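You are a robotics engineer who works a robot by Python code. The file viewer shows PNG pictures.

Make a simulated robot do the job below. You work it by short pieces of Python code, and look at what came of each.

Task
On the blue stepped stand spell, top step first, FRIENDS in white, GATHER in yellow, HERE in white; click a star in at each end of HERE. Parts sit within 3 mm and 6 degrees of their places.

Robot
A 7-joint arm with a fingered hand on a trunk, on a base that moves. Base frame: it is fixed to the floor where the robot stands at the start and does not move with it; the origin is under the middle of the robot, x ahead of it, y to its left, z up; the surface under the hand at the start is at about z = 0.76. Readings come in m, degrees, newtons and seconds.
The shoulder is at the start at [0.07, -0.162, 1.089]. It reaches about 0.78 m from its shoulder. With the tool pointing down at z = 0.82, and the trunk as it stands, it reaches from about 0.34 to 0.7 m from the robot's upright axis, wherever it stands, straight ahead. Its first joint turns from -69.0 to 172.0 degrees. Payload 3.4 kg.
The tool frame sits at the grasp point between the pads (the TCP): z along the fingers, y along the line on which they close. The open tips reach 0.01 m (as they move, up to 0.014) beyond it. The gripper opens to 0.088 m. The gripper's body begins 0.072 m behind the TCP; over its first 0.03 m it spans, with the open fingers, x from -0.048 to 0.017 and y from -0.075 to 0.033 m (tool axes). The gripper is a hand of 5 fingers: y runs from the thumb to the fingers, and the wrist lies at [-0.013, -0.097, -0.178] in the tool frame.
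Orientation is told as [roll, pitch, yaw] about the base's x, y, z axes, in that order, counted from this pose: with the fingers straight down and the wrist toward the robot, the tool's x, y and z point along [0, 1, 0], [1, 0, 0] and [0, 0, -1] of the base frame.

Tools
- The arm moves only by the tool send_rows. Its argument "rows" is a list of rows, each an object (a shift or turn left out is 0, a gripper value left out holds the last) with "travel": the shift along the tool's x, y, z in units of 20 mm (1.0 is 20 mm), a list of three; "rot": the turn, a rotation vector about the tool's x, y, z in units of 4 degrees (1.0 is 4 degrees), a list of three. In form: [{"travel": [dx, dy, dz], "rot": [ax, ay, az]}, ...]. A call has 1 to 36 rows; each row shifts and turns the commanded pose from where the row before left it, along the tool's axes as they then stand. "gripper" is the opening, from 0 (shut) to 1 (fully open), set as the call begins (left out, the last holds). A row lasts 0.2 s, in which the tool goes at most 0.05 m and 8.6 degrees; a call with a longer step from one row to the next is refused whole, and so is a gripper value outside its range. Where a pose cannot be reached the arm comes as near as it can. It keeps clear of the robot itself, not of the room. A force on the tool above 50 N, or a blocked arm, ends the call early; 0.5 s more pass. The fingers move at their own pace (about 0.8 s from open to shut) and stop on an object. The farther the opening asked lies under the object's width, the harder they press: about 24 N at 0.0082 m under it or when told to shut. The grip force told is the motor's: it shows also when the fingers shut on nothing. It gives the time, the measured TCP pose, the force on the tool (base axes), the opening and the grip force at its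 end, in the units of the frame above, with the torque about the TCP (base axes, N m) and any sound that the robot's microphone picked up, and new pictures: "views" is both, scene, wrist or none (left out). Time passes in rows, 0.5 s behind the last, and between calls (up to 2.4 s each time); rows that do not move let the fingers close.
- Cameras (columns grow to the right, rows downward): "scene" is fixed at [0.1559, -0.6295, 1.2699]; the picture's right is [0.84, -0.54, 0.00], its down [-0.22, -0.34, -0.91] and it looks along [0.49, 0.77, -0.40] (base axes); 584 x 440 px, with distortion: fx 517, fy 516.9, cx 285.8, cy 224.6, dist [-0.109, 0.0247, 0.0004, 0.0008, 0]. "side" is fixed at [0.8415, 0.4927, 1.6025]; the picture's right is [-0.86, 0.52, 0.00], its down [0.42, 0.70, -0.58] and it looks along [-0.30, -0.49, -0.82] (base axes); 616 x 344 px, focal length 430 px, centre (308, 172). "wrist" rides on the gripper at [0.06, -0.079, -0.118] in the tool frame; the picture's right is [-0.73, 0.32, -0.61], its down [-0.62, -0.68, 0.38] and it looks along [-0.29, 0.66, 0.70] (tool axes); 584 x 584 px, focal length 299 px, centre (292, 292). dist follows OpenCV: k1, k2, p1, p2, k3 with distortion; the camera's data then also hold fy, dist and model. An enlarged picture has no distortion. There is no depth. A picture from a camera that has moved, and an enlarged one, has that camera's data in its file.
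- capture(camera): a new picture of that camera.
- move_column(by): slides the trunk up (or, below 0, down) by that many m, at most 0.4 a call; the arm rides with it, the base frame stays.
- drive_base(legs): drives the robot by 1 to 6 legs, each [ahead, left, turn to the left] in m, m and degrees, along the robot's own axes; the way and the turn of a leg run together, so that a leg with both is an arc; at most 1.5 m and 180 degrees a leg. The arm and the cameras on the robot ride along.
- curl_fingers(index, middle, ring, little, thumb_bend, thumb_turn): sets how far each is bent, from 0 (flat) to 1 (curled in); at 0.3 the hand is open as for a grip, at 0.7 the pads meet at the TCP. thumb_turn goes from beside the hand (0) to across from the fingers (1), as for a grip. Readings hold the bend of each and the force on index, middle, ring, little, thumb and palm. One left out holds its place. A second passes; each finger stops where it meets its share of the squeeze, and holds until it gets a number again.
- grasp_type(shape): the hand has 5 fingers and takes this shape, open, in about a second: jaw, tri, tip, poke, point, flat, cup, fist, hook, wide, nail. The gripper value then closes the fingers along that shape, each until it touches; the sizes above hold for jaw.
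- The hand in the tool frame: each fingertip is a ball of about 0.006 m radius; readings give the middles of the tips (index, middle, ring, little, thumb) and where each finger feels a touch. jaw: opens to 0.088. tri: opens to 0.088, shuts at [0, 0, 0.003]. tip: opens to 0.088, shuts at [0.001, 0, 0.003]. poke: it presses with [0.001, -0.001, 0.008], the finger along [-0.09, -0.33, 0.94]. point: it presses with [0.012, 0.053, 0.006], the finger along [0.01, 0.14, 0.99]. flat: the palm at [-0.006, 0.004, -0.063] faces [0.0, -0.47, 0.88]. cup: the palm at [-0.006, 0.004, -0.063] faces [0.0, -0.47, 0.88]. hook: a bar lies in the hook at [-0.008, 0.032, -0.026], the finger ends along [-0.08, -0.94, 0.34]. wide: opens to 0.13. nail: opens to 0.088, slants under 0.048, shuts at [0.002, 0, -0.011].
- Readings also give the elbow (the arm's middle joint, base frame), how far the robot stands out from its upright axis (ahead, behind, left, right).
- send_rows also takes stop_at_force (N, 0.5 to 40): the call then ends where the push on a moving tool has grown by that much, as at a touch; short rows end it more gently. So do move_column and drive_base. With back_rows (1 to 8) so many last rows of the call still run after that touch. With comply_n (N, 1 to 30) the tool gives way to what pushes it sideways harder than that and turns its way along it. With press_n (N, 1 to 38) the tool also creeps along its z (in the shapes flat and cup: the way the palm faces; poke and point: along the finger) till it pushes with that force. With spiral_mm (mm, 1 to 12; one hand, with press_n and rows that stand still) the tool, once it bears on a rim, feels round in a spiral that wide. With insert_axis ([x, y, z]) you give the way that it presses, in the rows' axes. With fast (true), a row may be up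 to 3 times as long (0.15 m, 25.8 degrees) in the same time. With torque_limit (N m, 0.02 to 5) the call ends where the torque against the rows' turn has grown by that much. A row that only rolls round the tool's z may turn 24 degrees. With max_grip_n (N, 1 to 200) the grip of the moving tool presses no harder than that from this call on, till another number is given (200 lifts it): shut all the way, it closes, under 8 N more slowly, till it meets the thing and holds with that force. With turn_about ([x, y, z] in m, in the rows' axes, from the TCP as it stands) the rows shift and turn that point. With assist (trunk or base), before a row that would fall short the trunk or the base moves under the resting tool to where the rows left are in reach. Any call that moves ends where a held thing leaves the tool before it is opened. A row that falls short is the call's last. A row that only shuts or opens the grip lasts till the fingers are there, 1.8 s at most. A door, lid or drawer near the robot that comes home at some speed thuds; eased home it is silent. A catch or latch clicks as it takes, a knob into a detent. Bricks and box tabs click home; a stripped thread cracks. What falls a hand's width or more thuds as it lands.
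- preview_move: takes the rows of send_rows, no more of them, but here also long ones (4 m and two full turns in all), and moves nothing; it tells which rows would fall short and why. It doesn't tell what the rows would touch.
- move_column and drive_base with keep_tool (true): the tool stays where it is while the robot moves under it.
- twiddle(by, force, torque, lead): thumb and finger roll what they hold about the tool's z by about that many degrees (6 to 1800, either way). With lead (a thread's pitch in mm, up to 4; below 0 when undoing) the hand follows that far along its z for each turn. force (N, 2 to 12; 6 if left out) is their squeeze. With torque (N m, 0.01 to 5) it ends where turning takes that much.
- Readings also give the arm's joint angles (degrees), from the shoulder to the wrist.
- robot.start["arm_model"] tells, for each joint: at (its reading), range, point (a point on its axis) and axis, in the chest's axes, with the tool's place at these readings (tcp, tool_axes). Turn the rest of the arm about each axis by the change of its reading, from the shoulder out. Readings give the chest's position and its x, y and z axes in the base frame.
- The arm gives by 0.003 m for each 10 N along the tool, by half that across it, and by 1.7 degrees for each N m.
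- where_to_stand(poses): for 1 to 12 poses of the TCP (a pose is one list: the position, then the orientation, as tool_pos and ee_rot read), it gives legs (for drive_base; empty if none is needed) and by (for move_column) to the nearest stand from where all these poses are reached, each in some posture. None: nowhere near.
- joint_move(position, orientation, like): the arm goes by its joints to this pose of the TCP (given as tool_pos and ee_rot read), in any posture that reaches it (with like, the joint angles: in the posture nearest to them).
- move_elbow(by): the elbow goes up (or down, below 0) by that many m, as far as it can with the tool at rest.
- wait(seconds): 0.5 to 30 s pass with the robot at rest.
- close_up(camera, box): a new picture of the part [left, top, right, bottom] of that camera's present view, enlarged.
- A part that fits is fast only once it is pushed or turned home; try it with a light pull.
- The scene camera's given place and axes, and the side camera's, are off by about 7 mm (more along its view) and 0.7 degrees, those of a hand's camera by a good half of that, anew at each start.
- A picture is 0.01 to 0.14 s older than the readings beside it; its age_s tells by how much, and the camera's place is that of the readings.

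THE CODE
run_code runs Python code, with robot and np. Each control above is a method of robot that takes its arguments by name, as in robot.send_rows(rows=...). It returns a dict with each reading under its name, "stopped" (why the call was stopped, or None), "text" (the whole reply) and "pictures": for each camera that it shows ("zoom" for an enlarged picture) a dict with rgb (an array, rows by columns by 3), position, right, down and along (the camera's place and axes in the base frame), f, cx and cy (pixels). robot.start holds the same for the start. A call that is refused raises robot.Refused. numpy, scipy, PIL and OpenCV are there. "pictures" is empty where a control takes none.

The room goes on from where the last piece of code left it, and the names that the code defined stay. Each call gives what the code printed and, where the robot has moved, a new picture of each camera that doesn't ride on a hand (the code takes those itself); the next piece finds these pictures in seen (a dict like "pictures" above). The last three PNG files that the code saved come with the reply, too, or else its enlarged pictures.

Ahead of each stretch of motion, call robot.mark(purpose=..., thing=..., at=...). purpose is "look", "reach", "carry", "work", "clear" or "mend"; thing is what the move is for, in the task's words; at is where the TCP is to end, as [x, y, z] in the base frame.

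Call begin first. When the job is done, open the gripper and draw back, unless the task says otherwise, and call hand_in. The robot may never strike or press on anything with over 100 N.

Request:
begin()

```text
The code runs in /workdir/runs/start0.
clock: 0.0
tool_pos: [0.4546, 0.045, 1.1222]
ee_rot: [0.2, 0.0, -0.2]
contact_force: [-1.1, -0.8, 0.3]
wrist_torque: [-0.01, 0.02, 0.01]
width: 0.0881
gripper_force: 0.1
shape: jaw
bend: [0.3, 0.3, 0.3, 0.3, 0.3, 0.97]
finger forces: [0.1, 0.0, 0.0, 0.0, 0.0, 0.1]
fingertips: [[0.0048, 0.049, 0.0019], [-0.0092, 0.0506, 0.0029], [-0.0229, 0.0498, 0.0003], [-0.0359, 0.0474, -0.0168], [0.0003, -0.0495, 0.0011]]
joint angles: [134.6, 16.3, -100.1, 101.7, 95.6, -80.8, 84.4]
elbow: [0.2912, -0.2198, 1.3001]
trunk travel left (down, up): [-0.575, 0.365]
robot x, y, heading: [-0.0017, 0.0011, 0.1]
stands out: [0.518, 0.261, 0.261, 0.278]
chest position: [0.0001, -0.0013, 1.0888]
chest axes: [[1.0, 0.0, -0.0007], [0.0, 1.0, 0.0009], [0.0007, -0.0009, 1.0]]
at 0 s; pictures: scene, side
```

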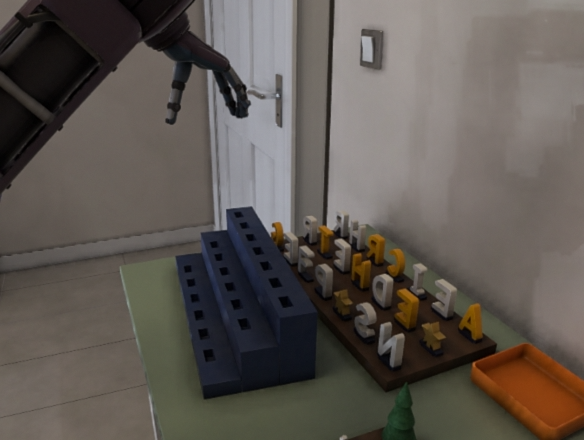

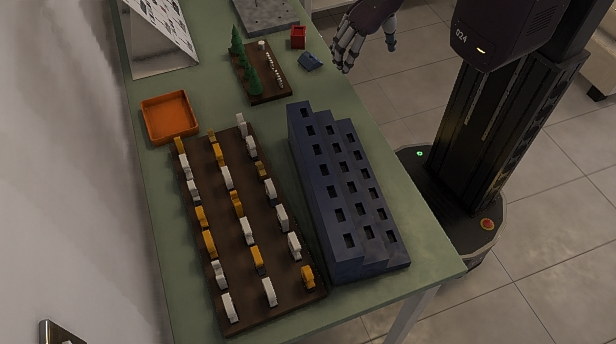

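```python
import numpy as np
from PIL import Image
print(robot.start.keys())
print(robot.start['arm_model'])
for k,v in robot.start['pictures'].items(): print(k,{a:b for a,b in v.items() if a!='rgb'})
r=robot.close_up(camera='scene',box=[255,190,505,400])
print({a:b for a,b in r['pictures']['zoom'].items() if a!='rgb'}, r['pictures']['zoom']['rgb'].shape)
Image.fromarray(r['pictures']['zoom']['rgb']).save('a.png')
r=robot.close_up(camera='side',box=[150,90,420,344])
Image.fromarray(r['pictures']['zoom']['rgb']).save('b.png')
r=robot.capture(camera='wrist')
print({a:b for a,b in r['pictures']['wrist'].items() if a!='rgb'})
Image.fromarray(r['pictures']['wrist']['rgb']).save('c.png')
```

```text
dict_keys(['stopped', 'text', 'clock', 'tool_pos', 'ee_rot', 'contact_force', 'wrist_torque', 'width', 'gripper_force', 'shape', 'bend', 'finger forces', 'fingertips', 'joint angles', 'elbow', 'trunk travel left (down, up)', 'robot x, y, heading', 'stands out', 'chest position', 'chest axes', 'pictures', 'arm_model'])
{'at': [134.61, 16.25, -100.09, 101.67, 95.6, -80.78, 84.43], 'range': [[-66.0, 170.0], [-23.0, 147.0], [-147.0, 147.0], [2.0, 144.0], [-164.0, 164.0], [-81.0, 81.0], [-172.0, 172.0]], 'point': [[0.0693, -0.0941, 0.0001], [0.0693, -0.1607, 0.0002], [0.1326, -0.1866, 0.0627], [0.2894, -0.22, 0.2106], [0.3249, -0.1403, 0.224], [0.3558, 0.0341, 0.2116], [0.389, 0.034, 0.1678]], 'axis': [[0.0, -1.0, 0.0009], [0.7027, -0.0006, -0.7115], [0.683, -0.2793, 0.6749], [-0.657, 0.1689, 0.7348], [0.1744, 0.9822, -0.0698], [0.794, -0.0983, 0.5999], [0.6027, -0.0007, -0.7979]], 'slides': [False, False, False, False, False, False, False], 'tcp': [0.4529, 0.0466, 0.0339], 'tool_axes': [[0.0014, 1.0, 0.0002], [1.0, -0.0014, 0.0011], [0.0011, 0.0002, -1.0]]}
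scene {'position': array([ 0.1559, -0.6295,  1.2699]), 'right': array([ 0.8449, -0.535 ,  0.    ]), 'down': array([-0.2166, -0.342 , -0.9144]), 'along': array([ 0.4892,  0.7725, -0.4048]), 'f': 517.0, 'cx': 285.8, 'cy': 224.6, 'fy': 516.9, 'dist': array([-0.109 ,  0.0247,  0.0004,  0.0008,  0.    ]), 'model': 'radial', 'age_s': 0.02}
wrist {'position': array([0.3758, 0.103 , 1.24  ]), 'right': array([ 0.3228, -0.7282,  0.6046]), 'down': array([-0.6837, -0.6211, -0.383 ]), 'along': array([ 0.6544, -0.2897, -0.6984]), 'f': 299.1, 'cx': 292.0, 'cy': 292.0, 'age_s': 0.041}
side {'position': array([0.8415, 0.4927, 1.6025]), 'right': array([-0.8553,  0.5181,  0.    ]), 'down': array([ 0.4225,  0.6976, -0.5787]), 'along': array([-0.2998, -0.495 , -0.8156]), 'f': 430.0, 'cx': 308.0, 'cy': 172.0, 'age_s': 0.033}
{'position': array([ 0.1559, -0.6295,  1.2699]), 'right': array([ 0.8449, -0.535 ,  0.    ]), 'down': array([-0.2166, -0.342 , -0.9144]), 'along': array([ 0.4892,  0.7725, -0.4048]), 'f': 1058.7, 'cx': 92.5, 'cy': 72.2, 'age_s': 0.02} (443, 584, 3)
{'position': array([0.3758, 0.103 , 1.24  ]), 'right': array([ 0.3228, -0.7282,  0.6046]), 'down': array([-0.6837, -0.6211, -0.383 ]), 'along': array([ 0.6544, -0.2897, -0.6984]), 'f': 299.1, 'cx': 292.0, 'cy': 292.0, 'age_s': 0.041}
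at 0 s; pictures: a.png, b.png, c.png
```

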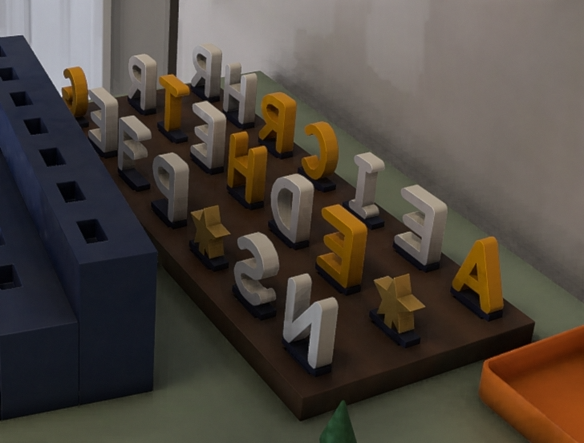

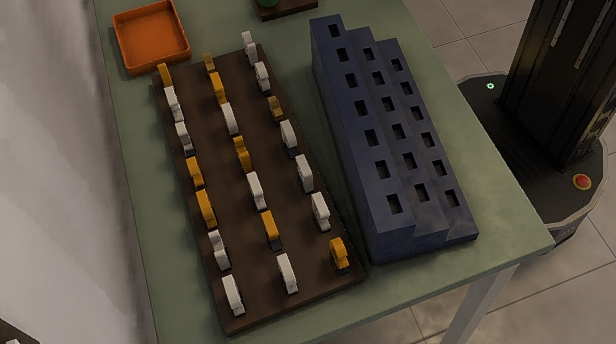

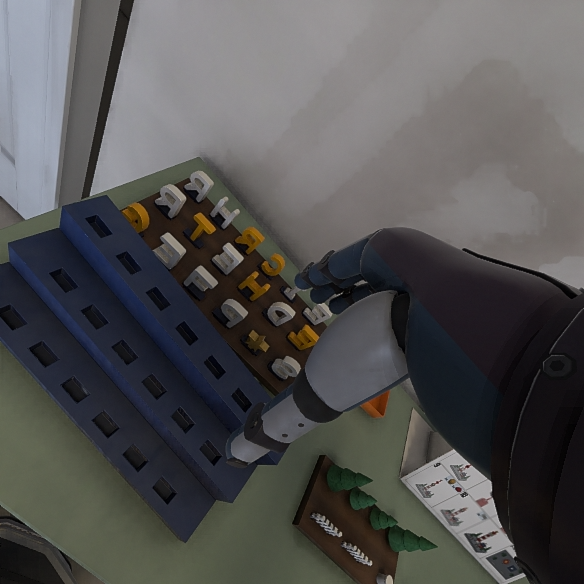

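```python
def zoom(cam,box,name=None,scale=None):
    r=robot.close_up(camera=cam,box=box)
    p=r['pictures']['zoom']
    if name:
        im=Image.fromarray(p['rgb'])
        if scale: im=im.resize((int(im.width*scale),int(im.height*scale)),Image.LANCZOS)
        im.save(name)
    return p
z1=zoom('scene',[265,200,385,300],'a.png',1.7)
z2=zoom('scene',[330,250,500,390],'b.png',1.7)
z3=zoom('wrist',[110,150,340,380],'c.png',1.7)
```

```text
at 0 s; pictures: a.png, b.png, c.png
```

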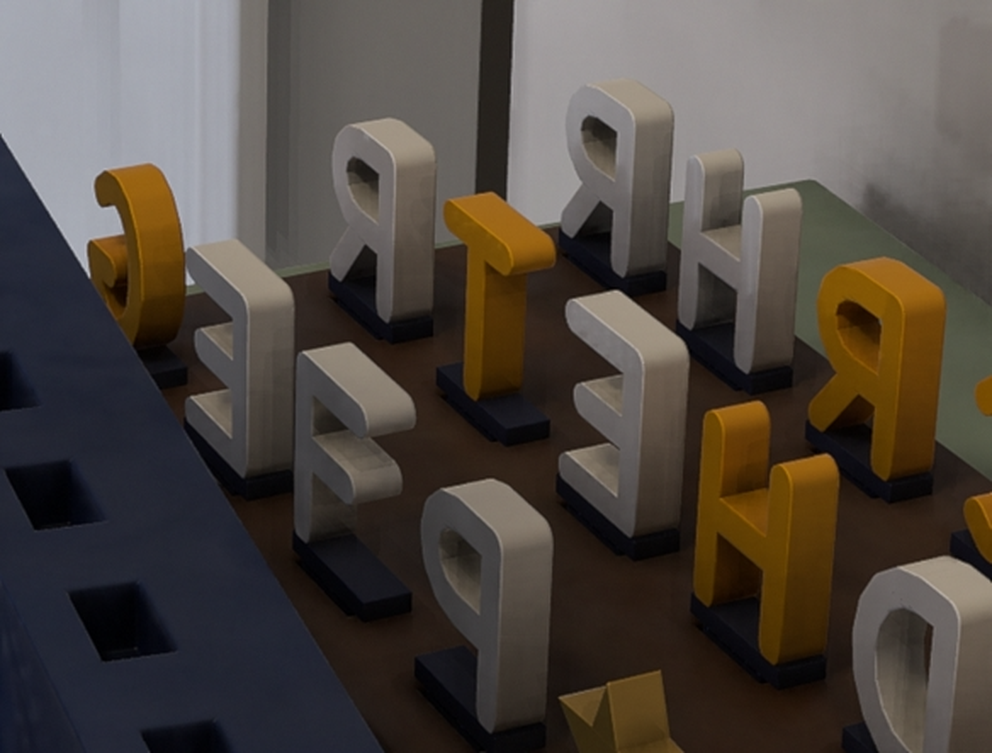

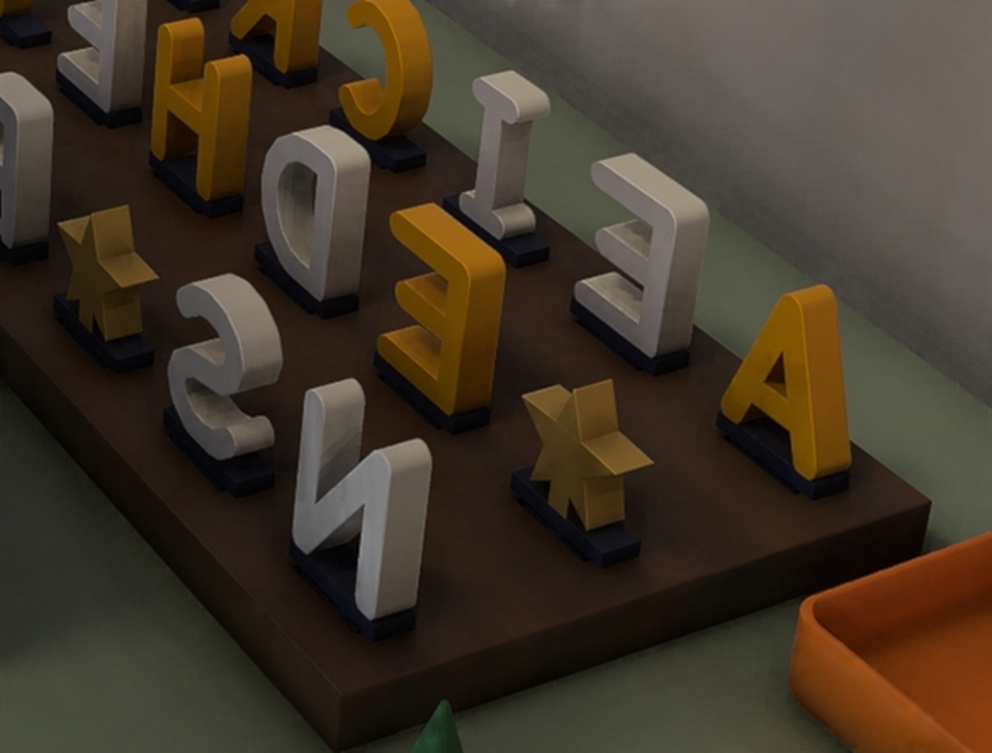

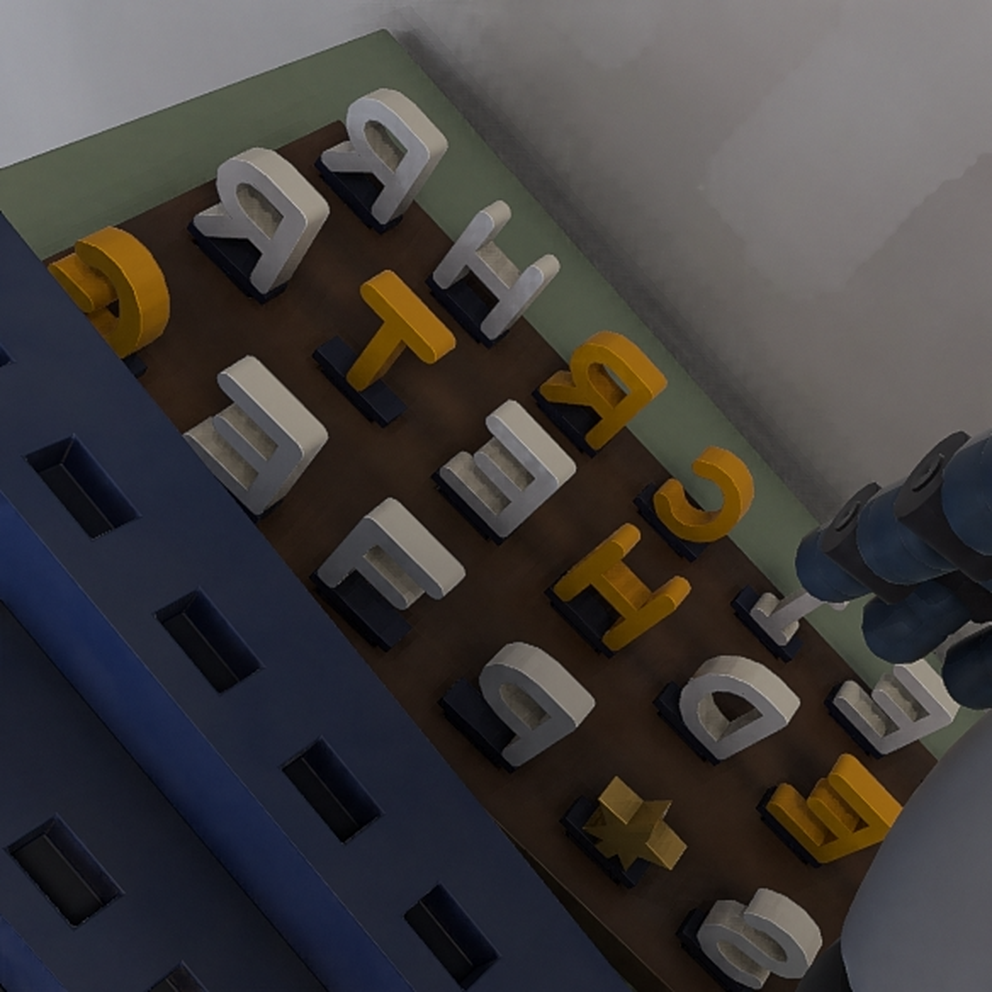

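```python
zs=zoom('scene',[165,200,335,400],'a.png',2)
zd=zoom('side',[270,95,420,290],'b.png',2.8)
zw=zoom('wrist',[0,190,290,550],'c.png',1.8)
for z in (zs,zd,zw): print(z['rgb'].shape,{a:b for a,b in z.items() if a!='rgb'})
```

```text
(443, 584, 3) {'position': array([ 0.1559, -0.6295,  1.2699]), 'right': array([ 0.8449, -0.535 ,  0.    ]), 'down': array([-0.2166, -0.342 , -0.9144]), 'along': array([ 0.4892,  0.7725, -0.4048]), 'f': 1125.2, 'cx': 371.8, 'cy': 53.9, 'age_s': 0.02}
(344, 616, 3) {'position': array([0.8415, 0.4927, 1.6025]), 'right': array([-0.8553,  0.5181,  0.    ]), 'down': array([ 0.4225,  0.6976, -0.5787]), 'along': array([-0.2998, -0.495 , -0.8156]), 'f': 758.6, 'cx': 242.7, 'cy': 135.8, 'age_s': 0.033}
(584, 584, 3) {'position': array([0.3758, 0.103 , 1.24  ]), 'right': array([ 0.3228, -0.7282,  0.6046]), 'down': array([-0.6837, -0.6211, -0.383 ]), 'along': array([ 0.6544, -0.2897, -0.6984]), 'f': 485.3, 'cx': 473.7, 'cy': 165.5, 'age_s': 0.041}
at 0 s; pictures: a.png, b.png, c.png
```

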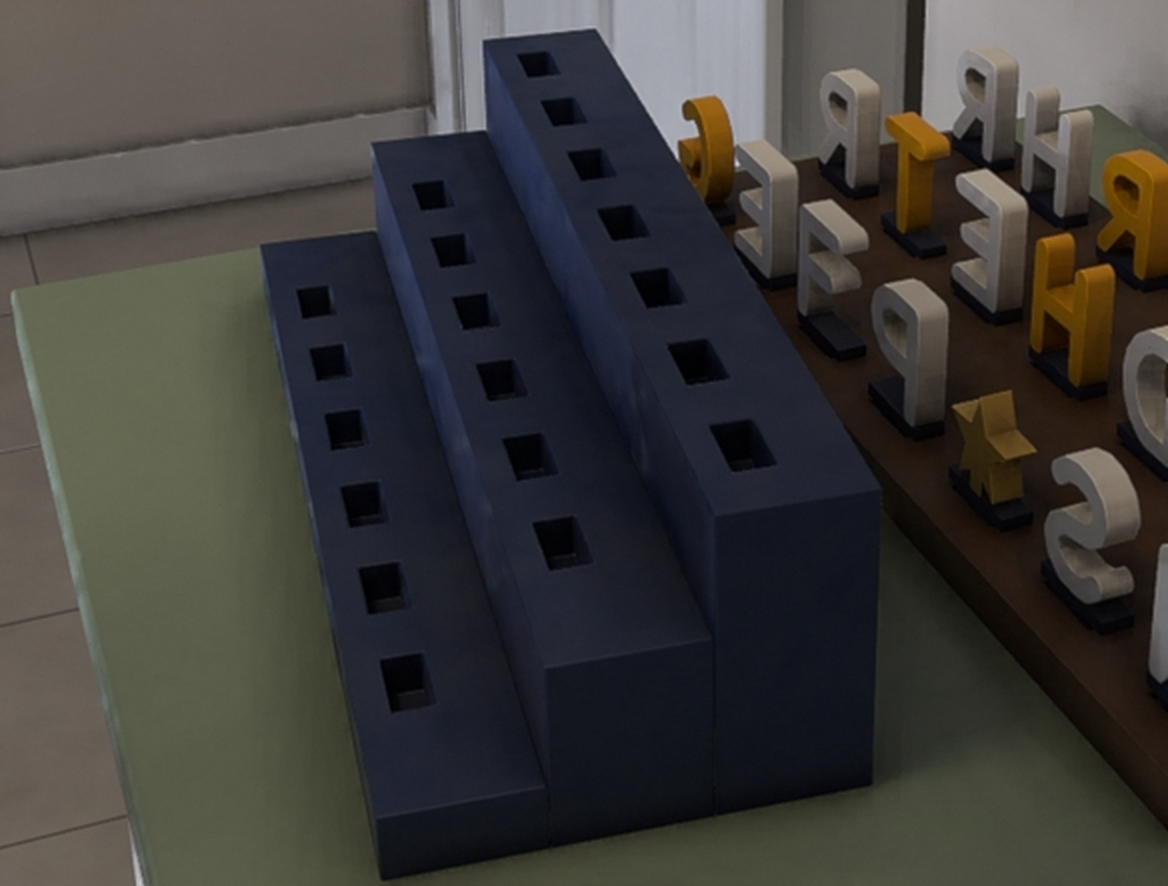

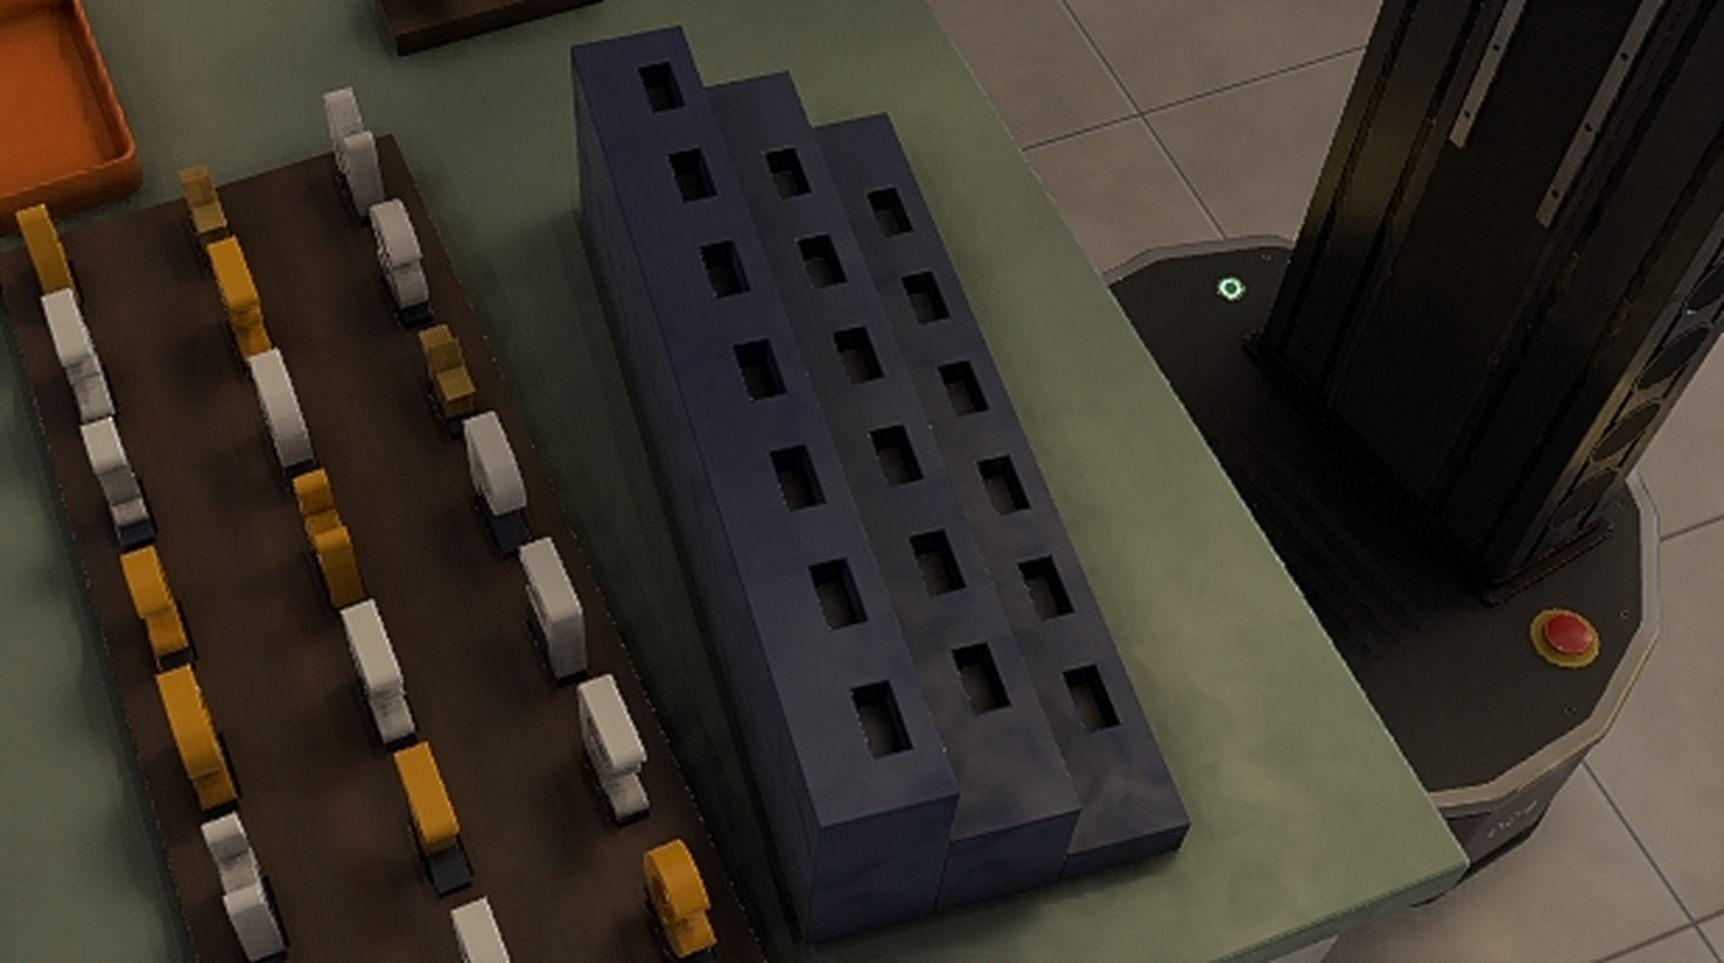

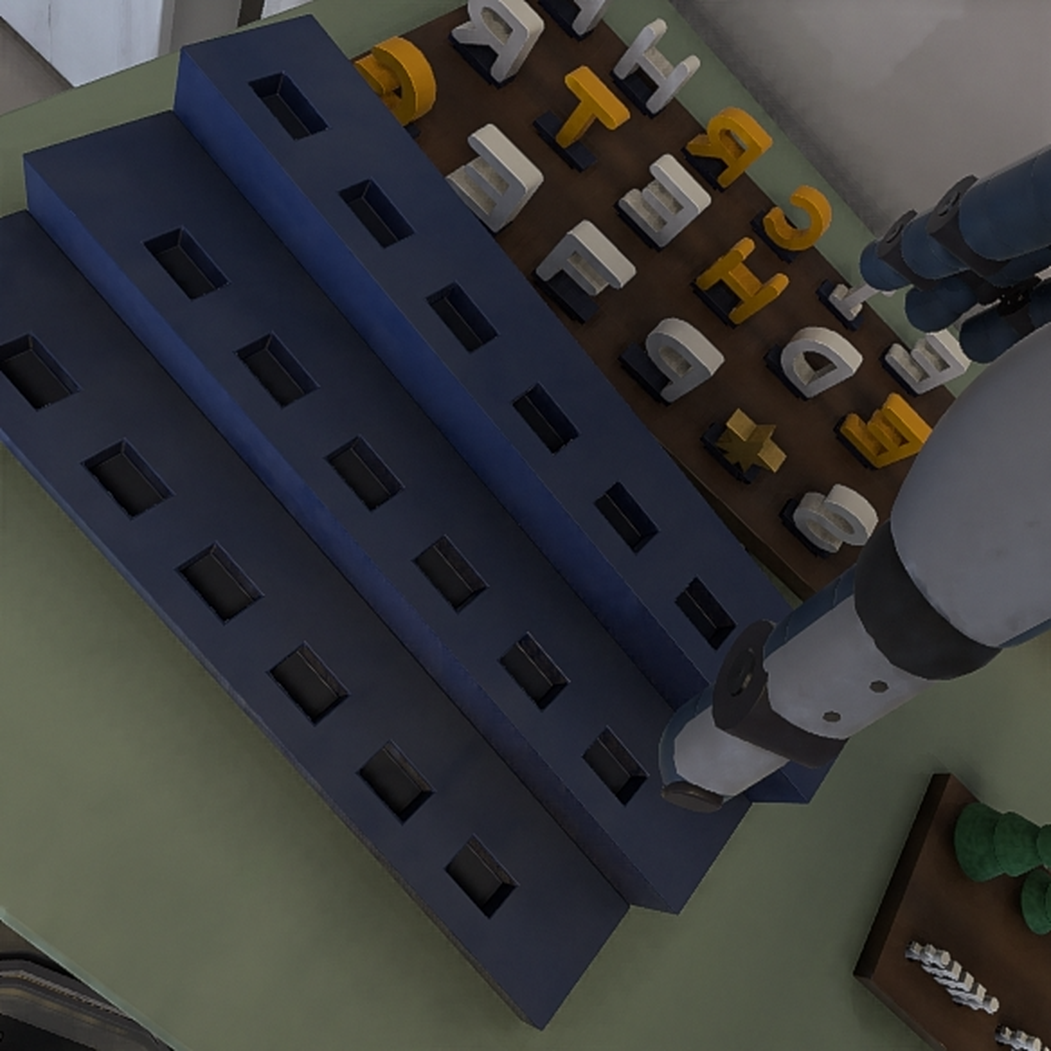

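```python
np.set_printoptions(precision=4,suppress=True,linewidth=160)
from scipy.spatial.transform import Rotation as Rot
from scipy.optimize import least_squares
import cv2
def camR(p):
    M=np.array([p['right'],p['down'],p['along']],float).T
    U,S,Vt=np.linalg.svd(M); return U@Vt
def ray(p,uv,s=1):
    u=(uv[0]+0.5)/s-0.5; v=(uv[1]+0.5)/s-0.5
    d=camR(p)@np.array([(u-p['cx'])/p['f'],(v-p['cy'])/p['f'],1]); return np.array(p['position'],float),d/np.linalg.norm(d)
def tri(rays):
    A=np.zeros((3,3));b=np.zeros(3)
    for o,d in rays:
        P=np.eye(3)-np.outer(d,d);A+=P;b+=P@o
    x=np.linalg.solve(A,b)
    return x,[round(1000*np.linalg.norm(np.cross(x-o,d)),1) for o,d in rays]
pts={'TBL':((597,29),(820,826),(311,14)),'TFL':((484,41),(959,793),(182,47)),'TBR':((881,490),(571,47),None),'TFR':((716,515),(682,26),(808,802)),
'MFL':((372,143),(1080,810),(24,155)),'MFR':((547,668),(789,71),(678,913)),'BFL':((260,245),(1189,824),None),'BFR':((378,818),(887,113),(542,1030)),
'gBR':((873,783),None,None),
't0':((537,64),(882,718),(288,105)),'t5':((698,361),(692,175),(705,612)),'m0':((433,195),(983,678),(186,263)),'m5':((563,543),(788,172),(615,765)),'b0':((315,301),(1091,698),(35,371)),'b5':((406,682),(889,210),(482,875))}
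for k,v in pts.items():
    rs=[ray(z,uv,s) for z,uv,s in zip((zs,zd,zw),v,(2,2.8,1.8)) if uv]
    if len(rs)>1: print(k,*tri(rs))
```

```text
TBL [0.6327 0.2461 0.8724] [np.float64(4.6), np.float64(1.2), np.float64(5.1)]
TFL [0.5814 0.2618 0.8719] [np.float64(5.0), np.float64(1.0), np.float64(5.4)]
TBR [ 0.5156 -0.1441  0.8711] [np.float64(0.9), np.float64(0.9)]
TFR [ 0.4656 -0.1292  0.8733] [np.float64(3.2), np.float64(1.7), np.float64(4.6)]
MFL [0.5285 0.2778 0.8254] [np.float64(5.2), np.float64(0.9), np.float64(5.5)]
MFR [ 0.4126 -0.1144  0.8269] [np.float64(3.2), np.float64(2.1), np.float64(5.0)]
BFL [0.4722 0.2949 0.7777] [np.float64(2.4), np.float64(2.4)]
BFR [ 0.3593 -0.0991  0.7805] [np.float64(3.2), np.float64(2.1), np.float64(5.0)]
t0 [0.5886 0.2218 0.8728] [np.float64(5.1), np.float64(1.2), np.float64(5.5)]
t5 [ 0.5099 -0.0463  0.8735] [np.float64(3.6), np.float64(1.3), np.float64(4.5)]
m0 [0.528  0.2109 0.8262] [np.float64(4.6), np.float64(1.5), np.float64(5.7)]
m5 [ 0.449  -0.058   0.8272] [np.float64(3.7), np.float64(1.5), np.float64(5.0)]
b0 [0.475  0.2264 0.78  ] [np.float64(5.3), np.float64(1.1), np.float64(6.1)]
b5 [ 0.3958 -0.0429  0.781 ] [np.float64(4.4), np.float64(1.3), np.float64(5.5)]
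at 0 s; pictures: none, as the robot has not moved
```

```python
z1=zoom('scene',[345,300,445,375],'a.png',2)
z2=zoom('wrist',[400,430,560,584],'b.png',1.5)
z3=zoom('wrist',[20,330,120,430],'c.png',1.5)
```

```text
at 0 s; pictures: a.png, b.png, c.png
```

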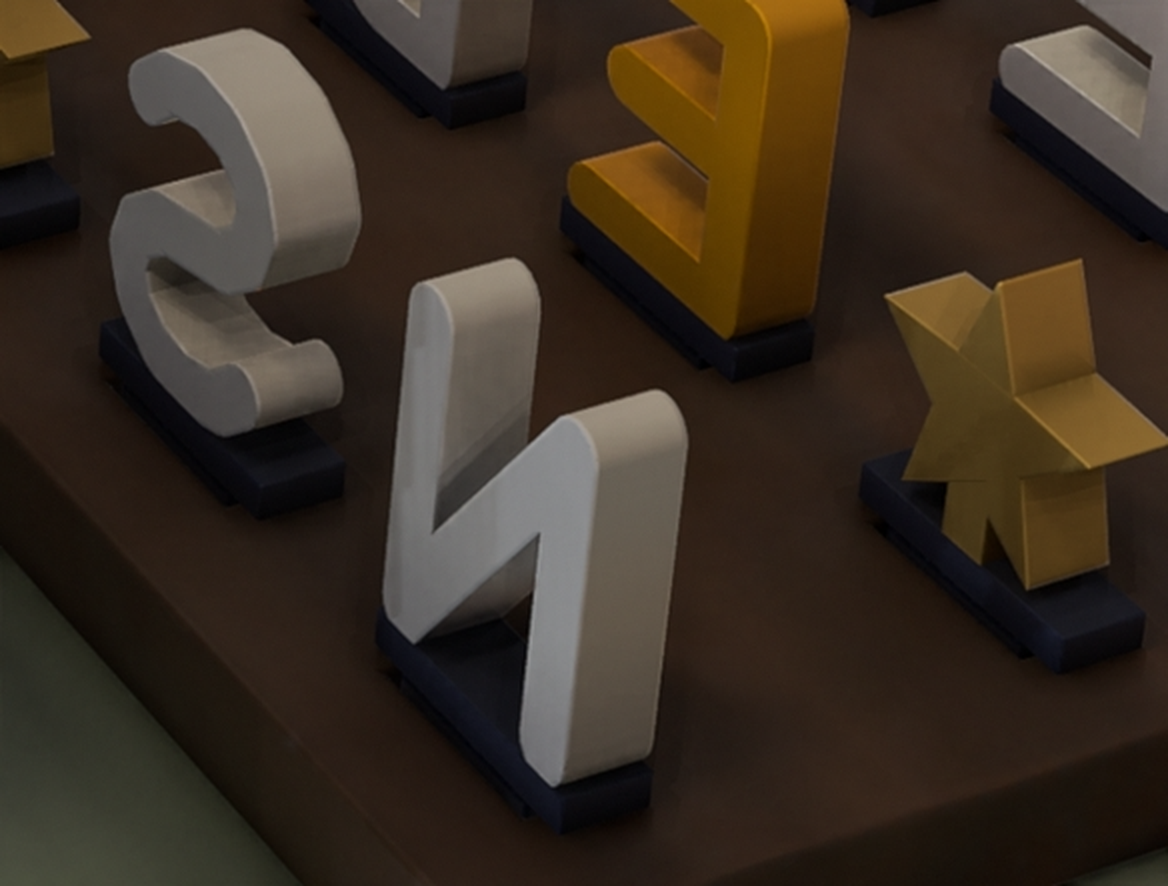

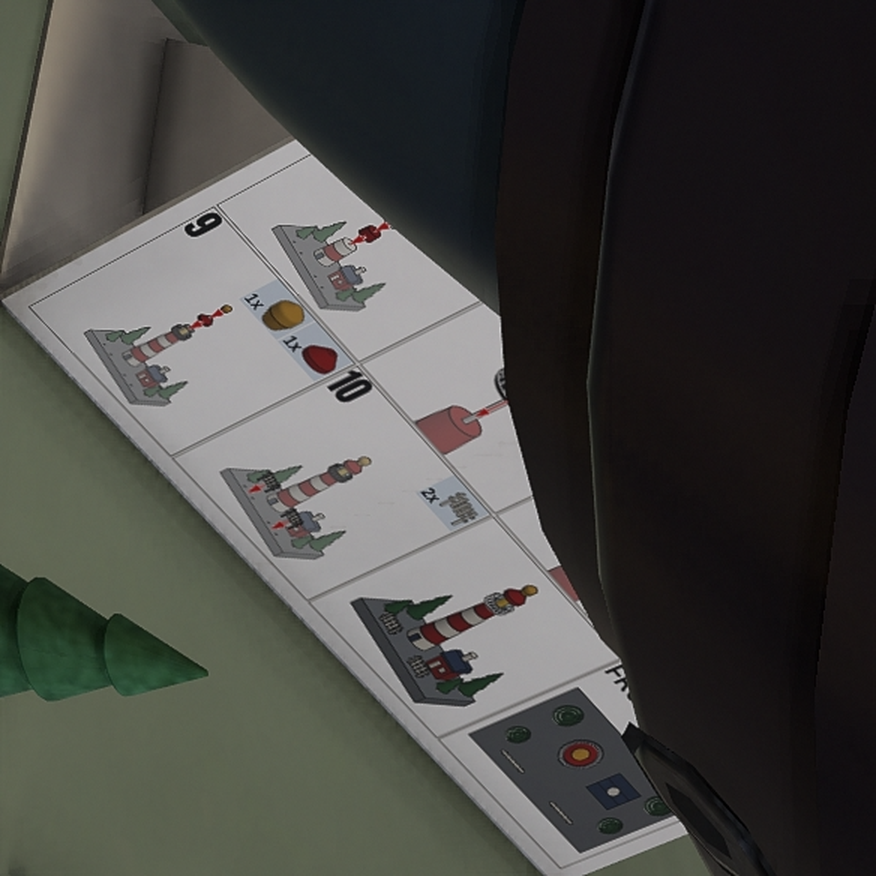

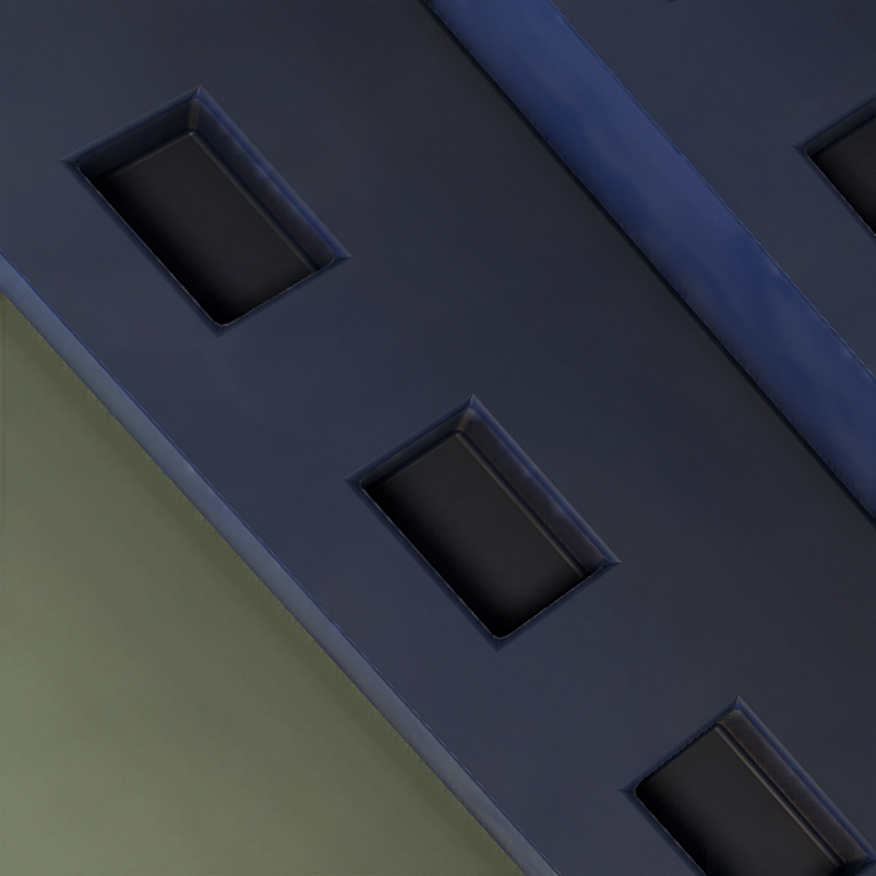

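```python
def mosaic(cam,box,k=4,tile=None):
    # box in normal picture pixels; output pinhole picture with f=k*f0
    f0={'scene':517.,'side':430.,'wrist':299.1}[cam]
    W,H={'scene':(584,440),'side':(616,344),'wrist':(584,584)}[cam]
    c0={'scene':(285.8,224.6),'side':(308,172),'wrist':(292,292)}[cam]
    tw,th=W/k,H/k
    nx=max(1,int(np.ceil((box[2]-box[0]-8)/(tw-10))));ny=max(1,int(np.ceil((box[3]-box[1]-8)/(th-10))))
    f=k*f0; cx=(c0[0]-box[0])*k; cy=(c0[1]-box[1])*k
    ow,oh=int((box[2]-box[0])*k),int((box[3]-box[1])*k)
    acc=np.zeros((oh,ow,3),np.float32);wt=np.zeros((oh,ow),np.float32)
    xs=np.linspace(box[0],max(box[0],box[2]-tw),nx);ys=np.linspace(box[1],max(box[1],box[3]-th),ny)
    for x in xs:
        for y in ys:
            x=min(x,W-tw);y=min(y,H-th)
            p=robot.close_up(camera=cam,box=[int(x),int(y),int(x+tw),int(y+th)])['pictures']['zoom']
            s=f/p['f']
            # pixel centres at integer+0.5
            M=np.array([[s,0,cx-s*p['cx']+0.5*s-0.5],[0,s,cy-s*p['cy']+0.5*s-0.5]])
            im=p['rgb'].astype(np.float32);h,w=im.shape[:2]
            m=np.minimum.outer(np.minimum(np.arange(h),np.arange(h)[::-1]),np.minimum(np.arange(w),np.arange(w)[::-1])).astype(np.float32).clip(0,30)
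            a=cv2.warpAffine(im,M,(ow,oh),flags=cv2.INTER_LINEAR);mm=cv2.warpAffine(m,M,(ow,oh))
            acc+=a*mm[...,None];wt+=mm
    out=dict(p);out.update(rgb=(acc/np.maximum(wt,1e-6)[...,None]).clip(0,255).astype(np.uint8),f=f,cx=cx,cy=cy,cam=cam)
    return out
import time
t=time.time()
Ms=mosaic('scene',[165,195,510,405]);Md=mosaic('side',[160,90,420,344]);Mw=mosaic('wrist',[0,150,340,550])
print(time.time()-t)
Image.fromarray(Ms['rgb']).save('a.png');Image.fromarray(Md['rgb']).save('b.png');Image.fromarray(Mw['rgb']).save('c.png')
print(robot.capture(camera='wrist').keys())
```

```text
20.984673976898193
dict_keys(['stopped', 'text', 'taken', 'pictures'])
at 0 s; pictures: a.png, b.png, c.png
```

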